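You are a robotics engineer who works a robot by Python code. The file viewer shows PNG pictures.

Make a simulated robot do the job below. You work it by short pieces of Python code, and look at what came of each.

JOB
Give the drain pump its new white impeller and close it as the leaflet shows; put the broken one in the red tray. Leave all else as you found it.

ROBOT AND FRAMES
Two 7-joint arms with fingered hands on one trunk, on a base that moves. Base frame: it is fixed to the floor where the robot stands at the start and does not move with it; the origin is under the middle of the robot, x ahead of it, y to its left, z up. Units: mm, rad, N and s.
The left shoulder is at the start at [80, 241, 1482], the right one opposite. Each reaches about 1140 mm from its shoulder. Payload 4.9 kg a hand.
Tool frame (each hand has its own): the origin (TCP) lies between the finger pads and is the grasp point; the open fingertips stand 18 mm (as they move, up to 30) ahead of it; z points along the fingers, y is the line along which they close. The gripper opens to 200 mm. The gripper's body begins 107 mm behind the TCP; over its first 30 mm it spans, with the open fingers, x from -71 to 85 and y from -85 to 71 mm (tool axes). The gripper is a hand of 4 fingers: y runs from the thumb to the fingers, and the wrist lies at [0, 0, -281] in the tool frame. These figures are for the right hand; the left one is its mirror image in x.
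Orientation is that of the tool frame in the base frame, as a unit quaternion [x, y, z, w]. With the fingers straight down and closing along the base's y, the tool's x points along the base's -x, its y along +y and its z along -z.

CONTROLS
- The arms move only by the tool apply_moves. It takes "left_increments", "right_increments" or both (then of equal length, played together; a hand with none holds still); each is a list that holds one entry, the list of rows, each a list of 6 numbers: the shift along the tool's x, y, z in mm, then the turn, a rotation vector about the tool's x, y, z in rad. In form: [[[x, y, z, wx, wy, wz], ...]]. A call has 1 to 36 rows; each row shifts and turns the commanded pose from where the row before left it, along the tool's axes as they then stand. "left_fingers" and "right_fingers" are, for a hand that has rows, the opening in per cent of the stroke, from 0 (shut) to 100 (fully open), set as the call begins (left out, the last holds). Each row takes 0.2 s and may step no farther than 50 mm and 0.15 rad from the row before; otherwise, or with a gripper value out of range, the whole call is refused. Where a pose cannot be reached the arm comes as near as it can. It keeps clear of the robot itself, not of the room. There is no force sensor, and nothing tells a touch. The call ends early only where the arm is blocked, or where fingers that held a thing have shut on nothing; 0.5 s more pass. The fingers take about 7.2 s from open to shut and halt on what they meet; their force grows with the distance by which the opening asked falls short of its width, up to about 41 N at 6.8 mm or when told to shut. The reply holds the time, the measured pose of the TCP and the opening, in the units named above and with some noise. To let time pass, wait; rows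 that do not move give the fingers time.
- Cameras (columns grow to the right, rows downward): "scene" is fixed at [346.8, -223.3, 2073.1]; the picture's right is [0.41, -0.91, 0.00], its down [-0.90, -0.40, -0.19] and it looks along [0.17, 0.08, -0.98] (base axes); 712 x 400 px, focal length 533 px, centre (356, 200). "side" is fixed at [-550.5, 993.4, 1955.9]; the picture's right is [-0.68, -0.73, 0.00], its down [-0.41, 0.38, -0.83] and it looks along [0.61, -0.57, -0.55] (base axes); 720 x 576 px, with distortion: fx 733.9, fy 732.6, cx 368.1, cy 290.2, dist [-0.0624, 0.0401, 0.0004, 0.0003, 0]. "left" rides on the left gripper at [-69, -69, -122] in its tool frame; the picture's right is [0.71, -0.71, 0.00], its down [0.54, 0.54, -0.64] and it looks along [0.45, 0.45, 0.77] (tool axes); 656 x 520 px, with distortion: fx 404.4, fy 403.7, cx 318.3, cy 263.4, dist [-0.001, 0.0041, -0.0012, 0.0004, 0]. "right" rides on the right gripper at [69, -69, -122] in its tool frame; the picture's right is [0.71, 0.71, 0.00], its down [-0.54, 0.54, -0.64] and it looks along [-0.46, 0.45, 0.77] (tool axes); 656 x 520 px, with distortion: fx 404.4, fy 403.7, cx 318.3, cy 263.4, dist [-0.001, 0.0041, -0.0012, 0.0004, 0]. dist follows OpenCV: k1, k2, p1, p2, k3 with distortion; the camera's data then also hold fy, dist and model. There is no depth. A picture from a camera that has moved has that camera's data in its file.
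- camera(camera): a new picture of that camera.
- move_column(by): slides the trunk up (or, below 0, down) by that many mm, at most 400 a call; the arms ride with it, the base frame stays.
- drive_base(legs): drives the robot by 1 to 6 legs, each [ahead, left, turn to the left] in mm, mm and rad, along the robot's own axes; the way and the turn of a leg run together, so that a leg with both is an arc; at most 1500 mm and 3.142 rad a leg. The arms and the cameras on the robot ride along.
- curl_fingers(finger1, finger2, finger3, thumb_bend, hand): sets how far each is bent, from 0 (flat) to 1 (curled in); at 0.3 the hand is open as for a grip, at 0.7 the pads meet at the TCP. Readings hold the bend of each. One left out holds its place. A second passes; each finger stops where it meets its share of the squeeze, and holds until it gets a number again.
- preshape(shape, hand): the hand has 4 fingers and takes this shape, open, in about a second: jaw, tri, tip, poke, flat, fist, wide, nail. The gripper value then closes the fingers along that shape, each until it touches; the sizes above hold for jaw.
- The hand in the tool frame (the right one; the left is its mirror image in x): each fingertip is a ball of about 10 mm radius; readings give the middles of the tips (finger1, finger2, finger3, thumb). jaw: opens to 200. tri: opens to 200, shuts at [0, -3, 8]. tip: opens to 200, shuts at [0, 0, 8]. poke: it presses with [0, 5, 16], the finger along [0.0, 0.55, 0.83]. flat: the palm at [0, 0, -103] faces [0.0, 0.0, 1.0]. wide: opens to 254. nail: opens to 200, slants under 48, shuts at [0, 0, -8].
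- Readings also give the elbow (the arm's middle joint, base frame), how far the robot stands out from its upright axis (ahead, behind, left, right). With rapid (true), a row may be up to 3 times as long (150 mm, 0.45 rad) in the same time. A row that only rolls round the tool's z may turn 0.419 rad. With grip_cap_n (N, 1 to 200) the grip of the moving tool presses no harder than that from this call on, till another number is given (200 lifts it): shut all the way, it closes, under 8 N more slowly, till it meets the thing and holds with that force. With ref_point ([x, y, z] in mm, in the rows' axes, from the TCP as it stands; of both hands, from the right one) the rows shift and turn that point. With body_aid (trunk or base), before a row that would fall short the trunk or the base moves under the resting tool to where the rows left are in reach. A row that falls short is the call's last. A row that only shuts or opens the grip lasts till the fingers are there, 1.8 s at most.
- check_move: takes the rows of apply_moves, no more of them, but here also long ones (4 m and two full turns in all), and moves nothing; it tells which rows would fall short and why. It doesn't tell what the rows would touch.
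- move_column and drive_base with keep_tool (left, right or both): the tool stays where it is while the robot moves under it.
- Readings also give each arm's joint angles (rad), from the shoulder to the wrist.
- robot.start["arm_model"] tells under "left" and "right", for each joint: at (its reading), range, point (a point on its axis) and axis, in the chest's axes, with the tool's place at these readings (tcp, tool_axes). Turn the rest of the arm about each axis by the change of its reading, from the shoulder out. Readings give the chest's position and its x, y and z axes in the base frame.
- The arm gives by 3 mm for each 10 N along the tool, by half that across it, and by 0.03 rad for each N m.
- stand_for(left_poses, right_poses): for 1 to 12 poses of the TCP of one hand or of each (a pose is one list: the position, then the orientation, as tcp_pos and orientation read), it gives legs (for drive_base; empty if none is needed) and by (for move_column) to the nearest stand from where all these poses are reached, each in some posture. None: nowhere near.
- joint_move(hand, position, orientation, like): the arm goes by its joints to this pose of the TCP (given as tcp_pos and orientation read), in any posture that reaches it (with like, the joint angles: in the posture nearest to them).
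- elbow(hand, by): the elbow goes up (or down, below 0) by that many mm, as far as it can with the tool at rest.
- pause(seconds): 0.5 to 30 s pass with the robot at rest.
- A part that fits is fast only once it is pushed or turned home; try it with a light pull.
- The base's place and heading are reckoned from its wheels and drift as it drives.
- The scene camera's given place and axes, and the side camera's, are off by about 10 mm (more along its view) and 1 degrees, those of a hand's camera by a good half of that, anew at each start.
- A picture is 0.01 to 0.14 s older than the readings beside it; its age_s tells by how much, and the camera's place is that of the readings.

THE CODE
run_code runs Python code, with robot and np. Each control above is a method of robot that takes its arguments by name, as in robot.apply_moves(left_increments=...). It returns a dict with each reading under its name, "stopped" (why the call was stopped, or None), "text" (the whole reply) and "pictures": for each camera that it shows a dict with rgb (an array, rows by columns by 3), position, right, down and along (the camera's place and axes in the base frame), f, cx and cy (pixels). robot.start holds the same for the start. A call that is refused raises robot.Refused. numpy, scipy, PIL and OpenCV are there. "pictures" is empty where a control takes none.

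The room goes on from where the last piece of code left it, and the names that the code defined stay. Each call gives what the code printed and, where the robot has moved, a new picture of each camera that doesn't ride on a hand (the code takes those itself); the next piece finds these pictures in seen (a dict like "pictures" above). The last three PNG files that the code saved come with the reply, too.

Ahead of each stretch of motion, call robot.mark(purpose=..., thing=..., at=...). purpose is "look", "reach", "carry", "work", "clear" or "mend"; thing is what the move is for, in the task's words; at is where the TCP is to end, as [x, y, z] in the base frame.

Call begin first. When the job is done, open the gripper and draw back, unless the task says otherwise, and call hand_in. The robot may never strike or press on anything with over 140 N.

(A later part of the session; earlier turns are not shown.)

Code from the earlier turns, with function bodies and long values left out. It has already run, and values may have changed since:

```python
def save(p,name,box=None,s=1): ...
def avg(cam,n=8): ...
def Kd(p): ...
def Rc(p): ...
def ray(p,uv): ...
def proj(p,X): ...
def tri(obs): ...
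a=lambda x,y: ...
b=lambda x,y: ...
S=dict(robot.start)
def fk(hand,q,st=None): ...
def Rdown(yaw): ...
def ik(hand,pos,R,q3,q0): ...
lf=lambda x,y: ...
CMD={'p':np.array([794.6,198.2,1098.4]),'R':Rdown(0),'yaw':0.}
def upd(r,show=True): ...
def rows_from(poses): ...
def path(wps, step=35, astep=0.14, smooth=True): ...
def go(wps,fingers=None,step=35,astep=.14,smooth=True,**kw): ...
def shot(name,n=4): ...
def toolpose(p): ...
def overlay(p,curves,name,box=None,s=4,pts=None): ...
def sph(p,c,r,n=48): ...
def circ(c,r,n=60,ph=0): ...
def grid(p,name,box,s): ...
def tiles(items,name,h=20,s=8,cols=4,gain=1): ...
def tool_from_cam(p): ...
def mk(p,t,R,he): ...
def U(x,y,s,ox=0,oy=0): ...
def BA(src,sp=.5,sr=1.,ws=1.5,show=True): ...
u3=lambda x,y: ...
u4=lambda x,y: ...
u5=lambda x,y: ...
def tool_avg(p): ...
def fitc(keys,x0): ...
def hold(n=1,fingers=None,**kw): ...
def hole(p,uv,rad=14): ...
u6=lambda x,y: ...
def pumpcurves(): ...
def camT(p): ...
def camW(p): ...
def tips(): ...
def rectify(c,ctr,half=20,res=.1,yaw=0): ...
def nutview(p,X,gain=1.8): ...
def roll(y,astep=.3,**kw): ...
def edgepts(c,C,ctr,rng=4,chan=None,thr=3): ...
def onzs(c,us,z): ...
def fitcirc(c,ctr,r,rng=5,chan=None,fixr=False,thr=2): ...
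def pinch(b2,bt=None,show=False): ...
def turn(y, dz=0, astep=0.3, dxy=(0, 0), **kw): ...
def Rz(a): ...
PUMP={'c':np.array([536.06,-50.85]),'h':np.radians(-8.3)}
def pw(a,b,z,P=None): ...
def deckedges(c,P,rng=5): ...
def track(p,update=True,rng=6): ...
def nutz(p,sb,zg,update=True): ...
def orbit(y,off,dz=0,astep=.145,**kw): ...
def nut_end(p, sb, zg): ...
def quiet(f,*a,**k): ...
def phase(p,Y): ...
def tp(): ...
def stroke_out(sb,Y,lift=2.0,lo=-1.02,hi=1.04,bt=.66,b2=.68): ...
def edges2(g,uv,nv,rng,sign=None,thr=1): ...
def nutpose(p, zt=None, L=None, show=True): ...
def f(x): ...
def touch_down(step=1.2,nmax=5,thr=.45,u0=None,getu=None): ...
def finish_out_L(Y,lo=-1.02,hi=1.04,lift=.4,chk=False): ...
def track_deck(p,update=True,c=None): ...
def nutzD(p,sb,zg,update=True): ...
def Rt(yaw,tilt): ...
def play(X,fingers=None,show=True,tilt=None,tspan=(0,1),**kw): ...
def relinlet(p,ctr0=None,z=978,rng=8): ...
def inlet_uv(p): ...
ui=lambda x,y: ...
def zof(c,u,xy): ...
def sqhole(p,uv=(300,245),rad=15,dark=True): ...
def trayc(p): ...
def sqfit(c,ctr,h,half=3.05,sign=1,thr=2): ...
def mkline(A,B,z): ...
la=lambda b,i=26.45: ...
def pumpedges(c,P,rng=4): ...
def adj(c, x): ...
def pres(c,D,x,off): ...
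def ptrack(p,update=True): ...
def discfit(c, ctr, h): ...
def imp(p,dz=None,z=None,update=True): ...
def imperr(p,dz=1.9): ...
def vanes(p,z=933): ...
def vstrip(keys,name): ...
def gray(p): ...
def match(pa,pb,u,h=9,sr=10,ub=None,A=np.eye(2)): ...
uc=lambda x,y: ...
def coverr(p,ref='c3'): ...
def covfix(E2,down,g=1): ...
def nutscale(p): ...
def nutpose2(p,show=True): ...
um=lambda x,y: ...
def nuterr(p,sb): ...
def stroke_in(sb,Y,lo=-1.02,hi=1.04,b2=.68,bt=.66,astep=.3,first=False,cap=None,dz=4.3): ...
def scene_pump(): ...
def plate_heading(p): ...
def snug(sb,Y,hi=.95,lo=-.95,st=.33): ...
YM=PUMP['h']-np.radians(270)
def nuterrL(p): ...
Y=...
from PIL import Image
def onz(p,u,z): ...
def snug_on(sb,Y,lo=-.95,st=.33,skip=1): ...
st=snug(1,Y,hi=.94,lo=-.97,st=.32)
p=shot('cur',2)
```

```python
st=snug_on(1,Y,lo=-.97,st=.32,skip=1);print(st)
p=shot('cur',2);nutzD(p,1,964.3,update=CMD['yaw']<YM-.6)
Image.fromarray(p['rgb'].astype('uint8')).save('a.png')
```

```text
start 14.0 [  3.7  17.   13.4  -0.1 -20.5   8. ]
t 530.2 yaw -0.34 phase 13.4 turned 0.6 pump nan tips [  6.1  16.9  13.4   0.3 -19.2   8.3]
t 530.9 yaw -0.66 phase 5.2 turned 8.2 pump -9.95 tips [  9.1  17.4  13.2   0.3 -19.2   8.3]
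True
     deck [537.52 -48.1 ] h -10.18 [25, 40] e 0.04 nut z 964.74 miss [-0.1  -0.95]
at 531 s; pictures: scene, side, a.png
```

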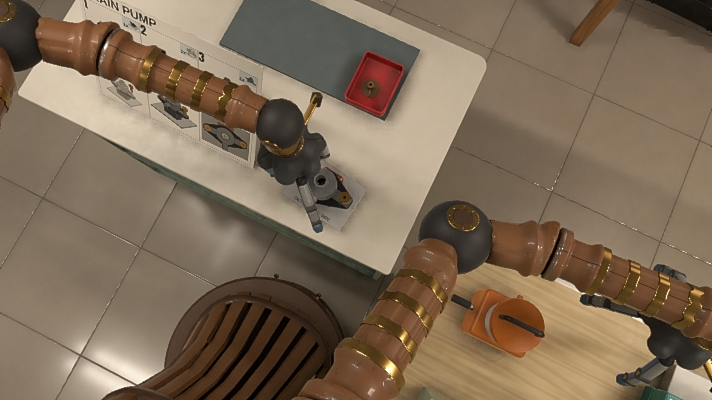

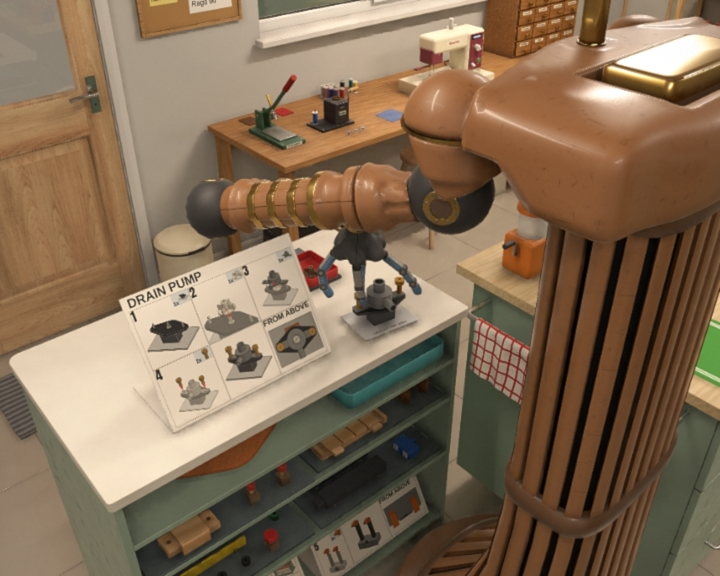

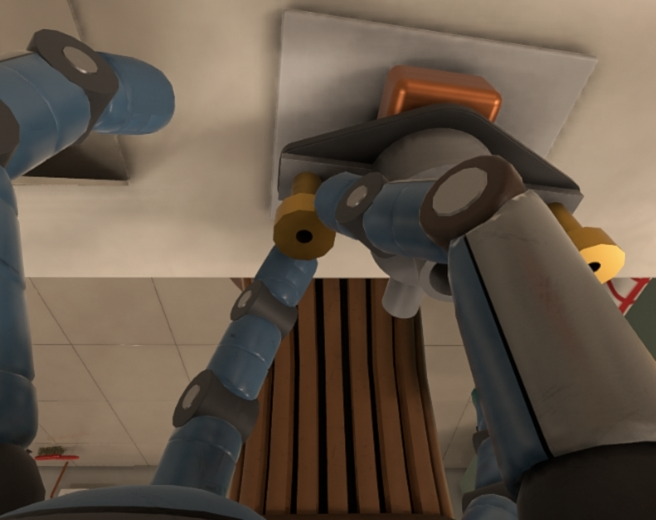

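```python
p=shot('cur',8)
r=nutview(p,Y)
print(nutpose2(p))
nutzD(p,1,964.3,update=False)
save(p,'a.png',(250,130,380,290),6)
```

```text
   nut uv [303.78 235.99] tool [-0.54  0.94  5.9 ] r 12.13 vertex deg 5.2 amp 0.16
   r 11.911 top [ 0.26  1.02 -5.15] bot-top [-0.05  0.02] tool [-0.13 -0.28] 40 res 0.04
(array([ 0.26,  1.02, -5.15]), array([  0.21,   1.04, -45.15]))
     deck [537.52 -48.1 ] h -10.18 [25, 40] e 0.04 nut z 964.75 miss [-0.1  -0.95]
at 531 s; pictures: a.png
```

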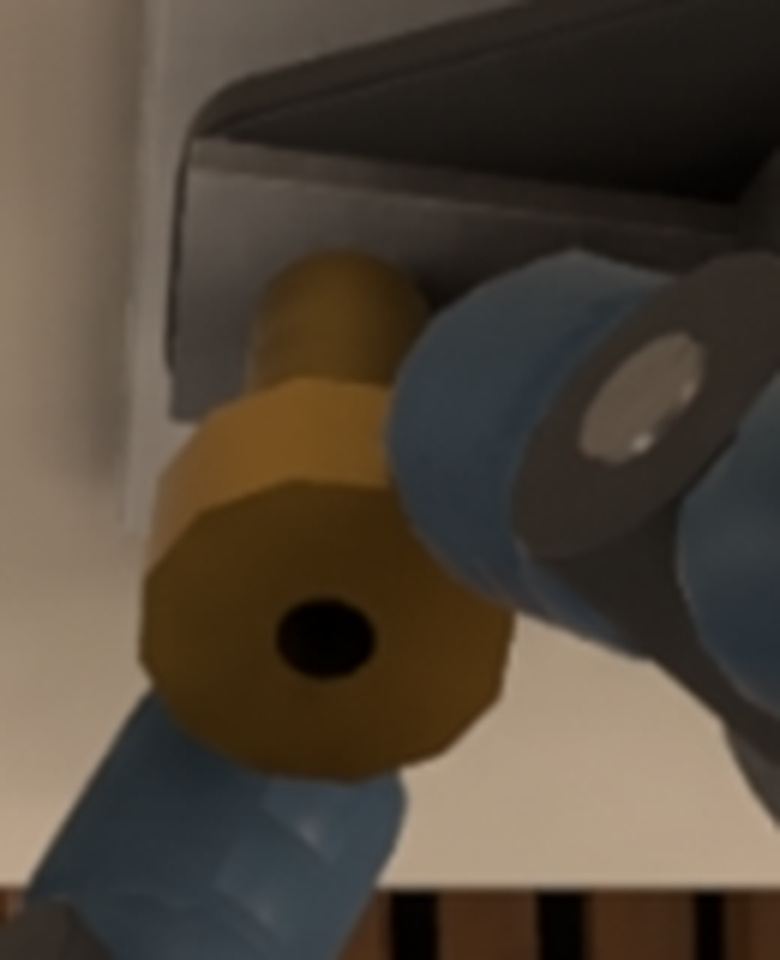

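```python
Y[:2]+=[.1,.4]
quiet(pinch,.635,.63);tgt=np.r_[Y[:2],Y[2]+4.3]-CMD['p']
turn(YM+.0,tgt[2],.41,dxy=tgt[:2],show=False);quiet(pinch,.70,.66)
st=snug_on(1,Y,lo=-.97,st=.32,skip=2);print(st)
p=shot('cur',4);nutzD(p,1,964.3,update=CMD['yaw']<YM-.6)
Image.fromarray(p['rgb'].astype('uint8')).save('a.png')
```

```text
start 5.6 [ -0.1  18.   12.3  -0.5 -19.5   9.1]
t 535.0 yaw -0.32 phase -0.4 turned 6.0 pump nan tips [  2.9  16.8  13.2   0.1 -23.2   7.9]
t 535.9 yaw -0.64 phase 0.9 turned -1.3 pump -9.93 tips [  3.9  18.2  13.2   0.6 -20.5  10.6]
t 536.8 yaw -0.96 phase 0.7 turned 0.2 pump -10.02 tips [  6.1  17.2  13.1   0.3 -19.5   7.7]
True
     deck [537.36 -47.74] h -10.32 [26, 39] e 0.03 nut z 964.33 miss [-0.25 -0.57]
at 537 s; pictures: scene, side, a.png
```

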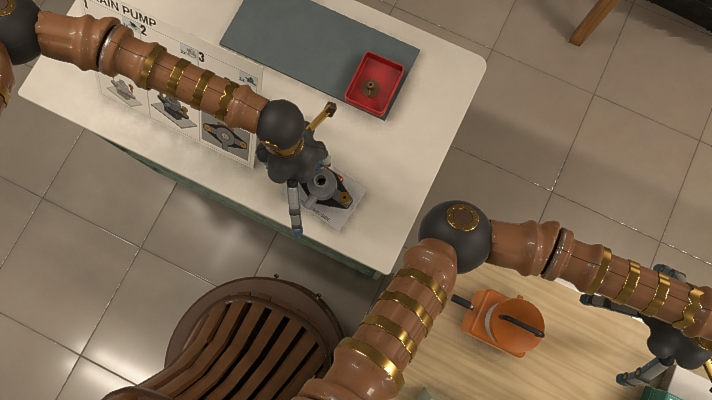

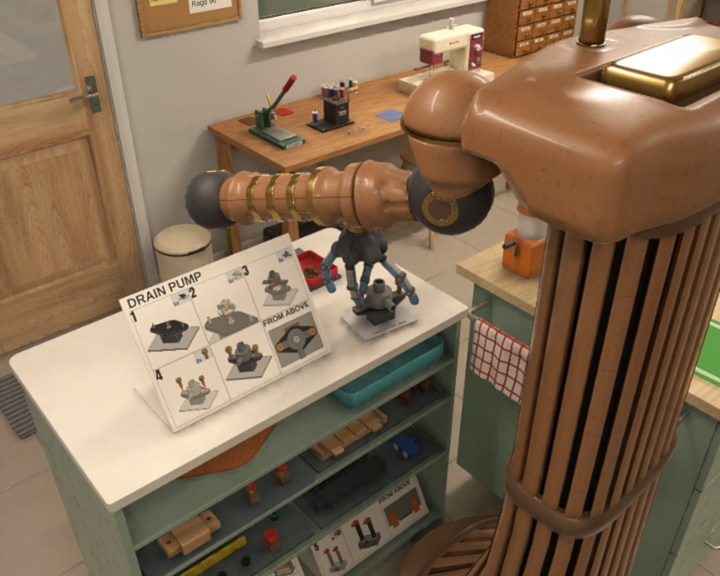

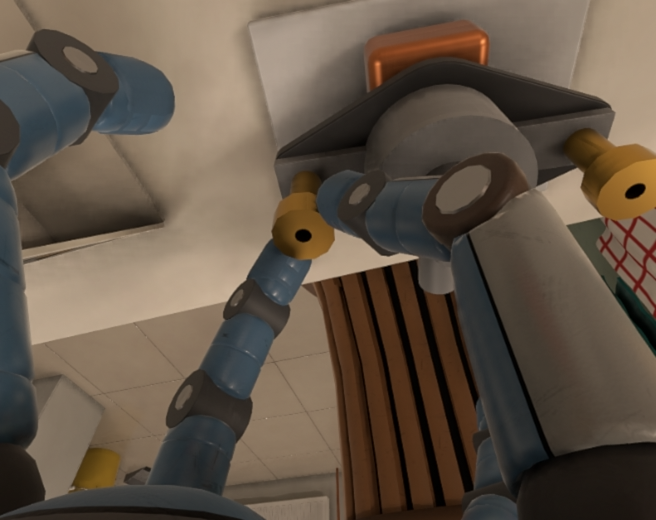

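```python
end=[500,-50,1150]
robot.mark(purpose='clear',thing='closed drain pump',at=end)
quiet(pinch,.63,.625)
x,y,z=CMD['p'];yw=CMD['yaw']
r=go([(x,y,1012,yw)],step=22)
if not r.get('stopped'):
    r=go([(x-8,y-12,1050,yw),(*end,yw)],fingers=100,step=9)
print(r.get('stopped'),{k:S[k] for k in S if 'open' in k or 'finger' in k})
p=shot('fin',4)
Image.fromarray(p['rgb'].astype('uint8')).save('a.png')
```

```text
t 539.1 stop None pos [ 549.7   11.7 1011.7] err [ 1.18  1.04 -0.3 ] rot err(mrad) [ 3.91  0.87 -2.41] w 63.1 q [ 0.48  1.42 -1.89  1.96  1.3  -1.34 -2.74]
t 543.9 stop None pos [ 499.   -48.4 1148.1] err [-1.   1.6 -1.9] rot err(mrad) [ 3.47  2.82 -2.41] w 199.1 q [ 0.37  1.55 -1.68  2.08  1.5  -1.49 -2.56]
None {'left_fingertips': [[-146.1, -0.4, -14.7], [-0.2, 110.4, 7.4], [145.1, -0.5, -12.5], [-0.2, -108.8, 9.0]], 'right_fingertips': [[109.0, -0.6, 8.3], [-0.5, 108.7, 7.4], [-108.9, -0.6, 8.1], [-0.2, -110.0, 7.1]]}
at 544 s; pictures: scene, side, a.png
```

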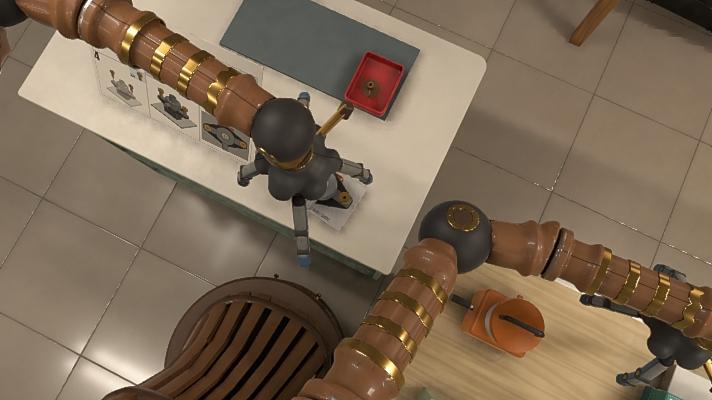

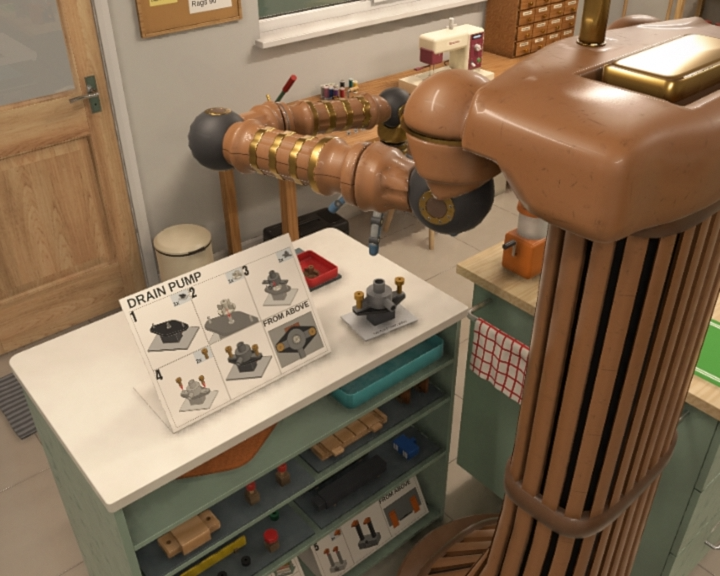

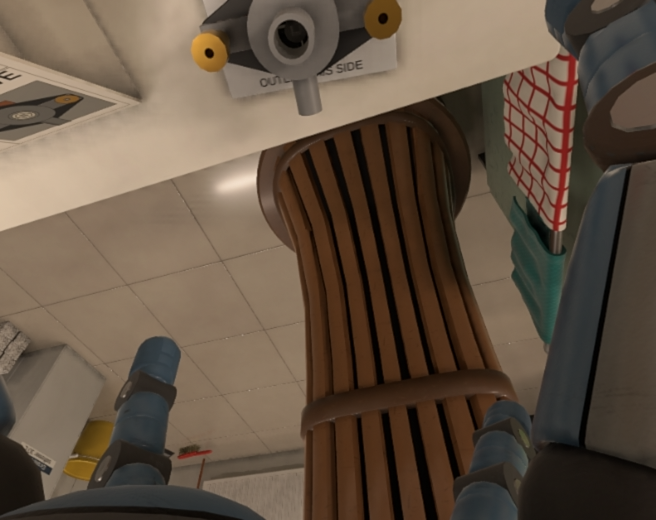

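```python
def A(x): return x['rgb'] if isinstance(x,dict) else x
s1=A(avg('side'));c1=A(avg('scene'))
s0=robot.start['pictures']['side']['rgb'];c0=robot.start['pictures']['scene']['rgb']
def crop(a,b,s):
    im=Image.fromarray(np.clip(a,0,255).astype('uint8')).crop(b);return im.resize((im.width*s,im.height*s),Image.LANCZOS)
def pair(a,b,n,vert=False):
    W=Image.new('RGB',(a.width,a.height*2) if vert else (a.width*2,a.height));W.paste(a,(0,0));W.paste(b,(0,a.height) if vert else (a.width,0));W.save(n)
pair(crop(s0,(285,235,435,355),5),crop(s1,(285,235,435,355),5),'a.png')
pair(crop(c0,(200,0,440,250),3),crop(c1,(200,0,440,250),3),'b.png')
crop(s1,(110,225,345,440),5).save('c.png')
```

```text
at 544 s; pictures: a.png, b.png, c.png
```

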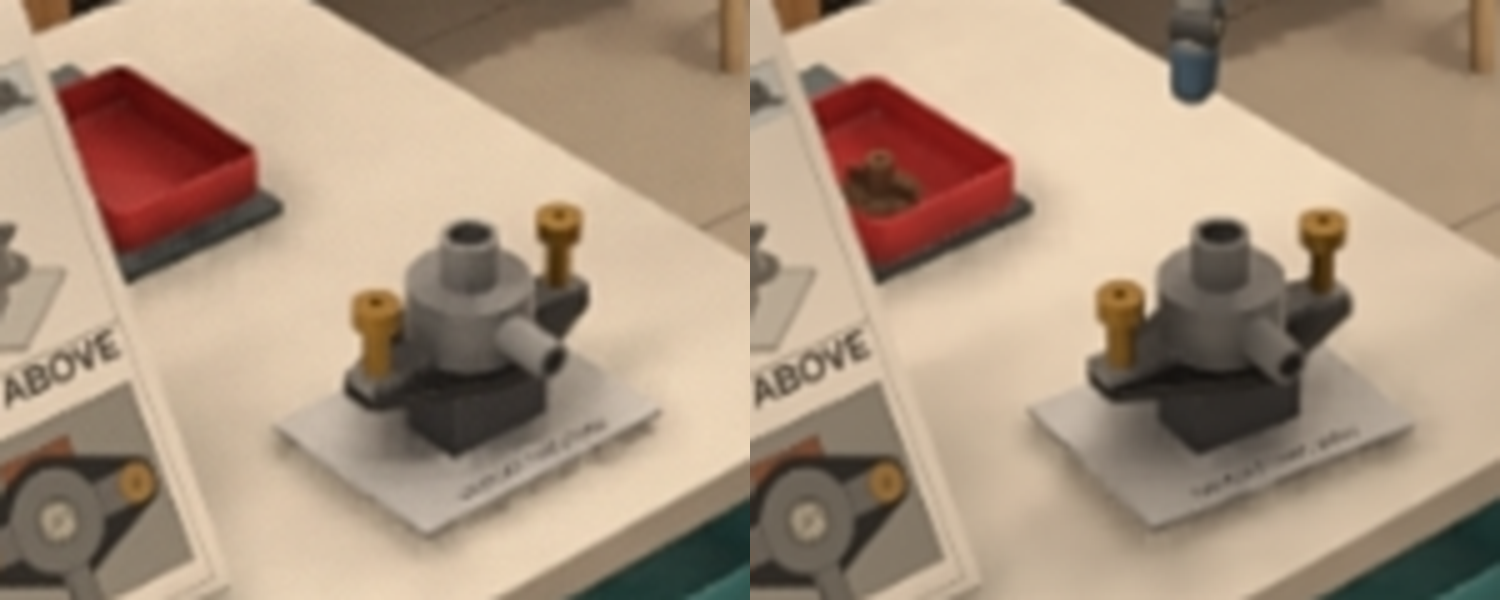

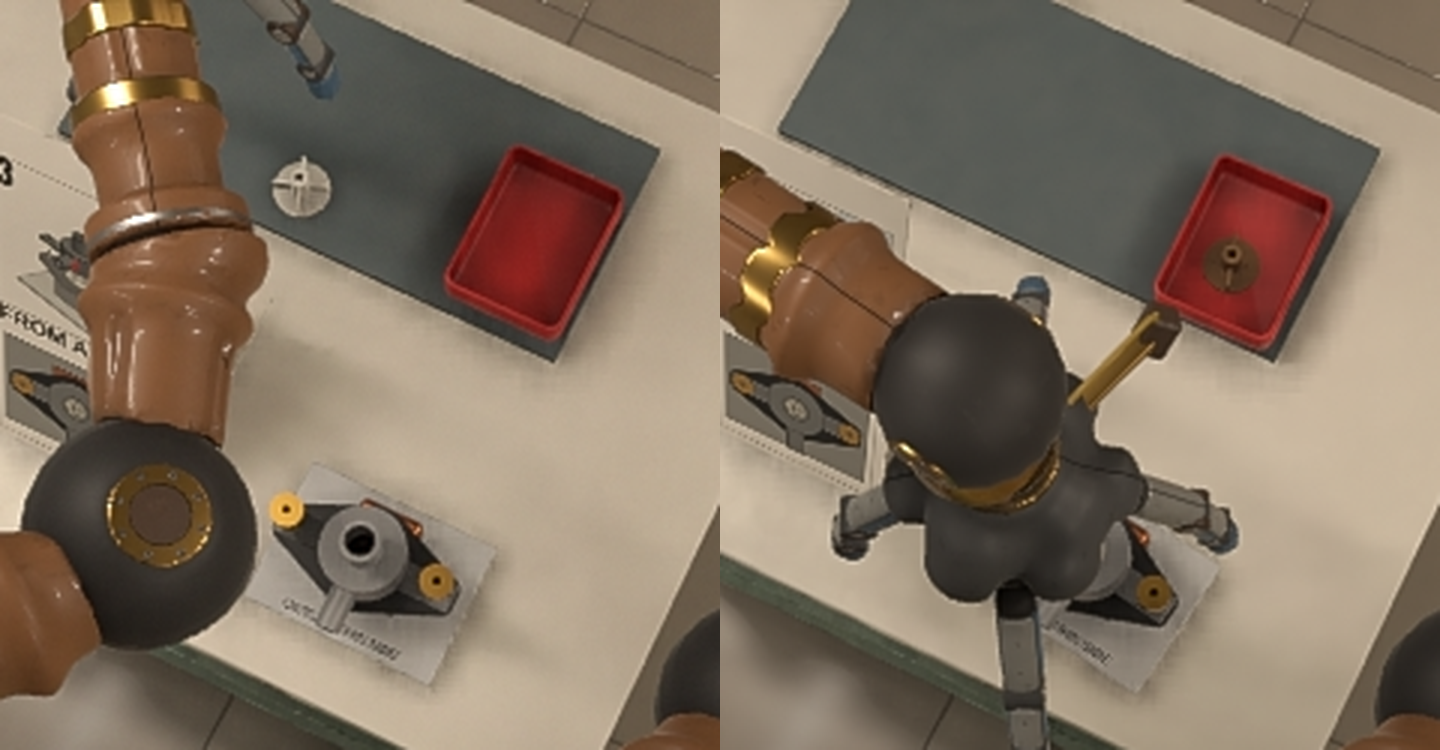

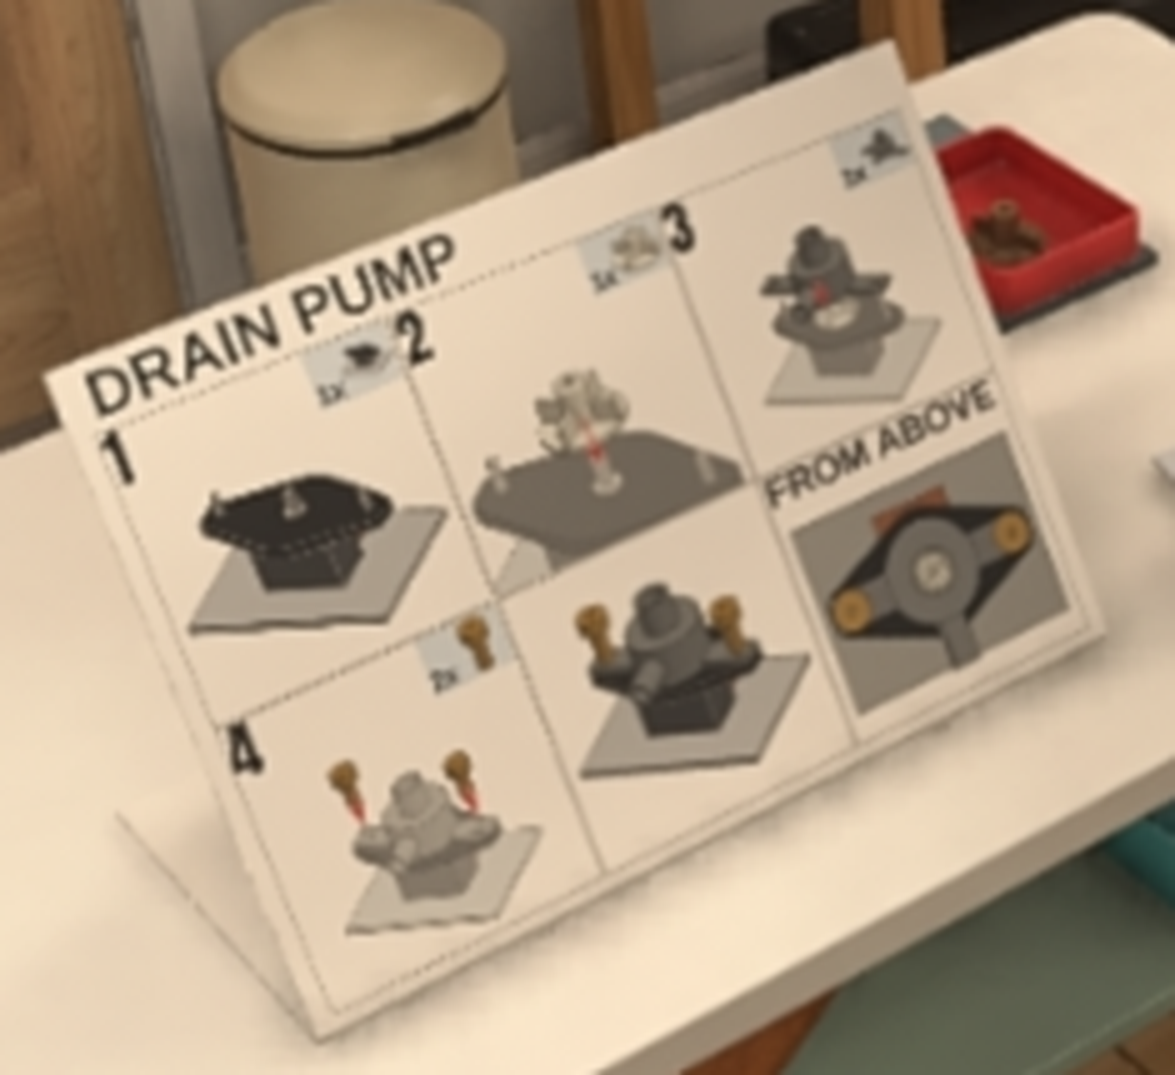

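Request:
hand_in()

```text
Handed in.
```

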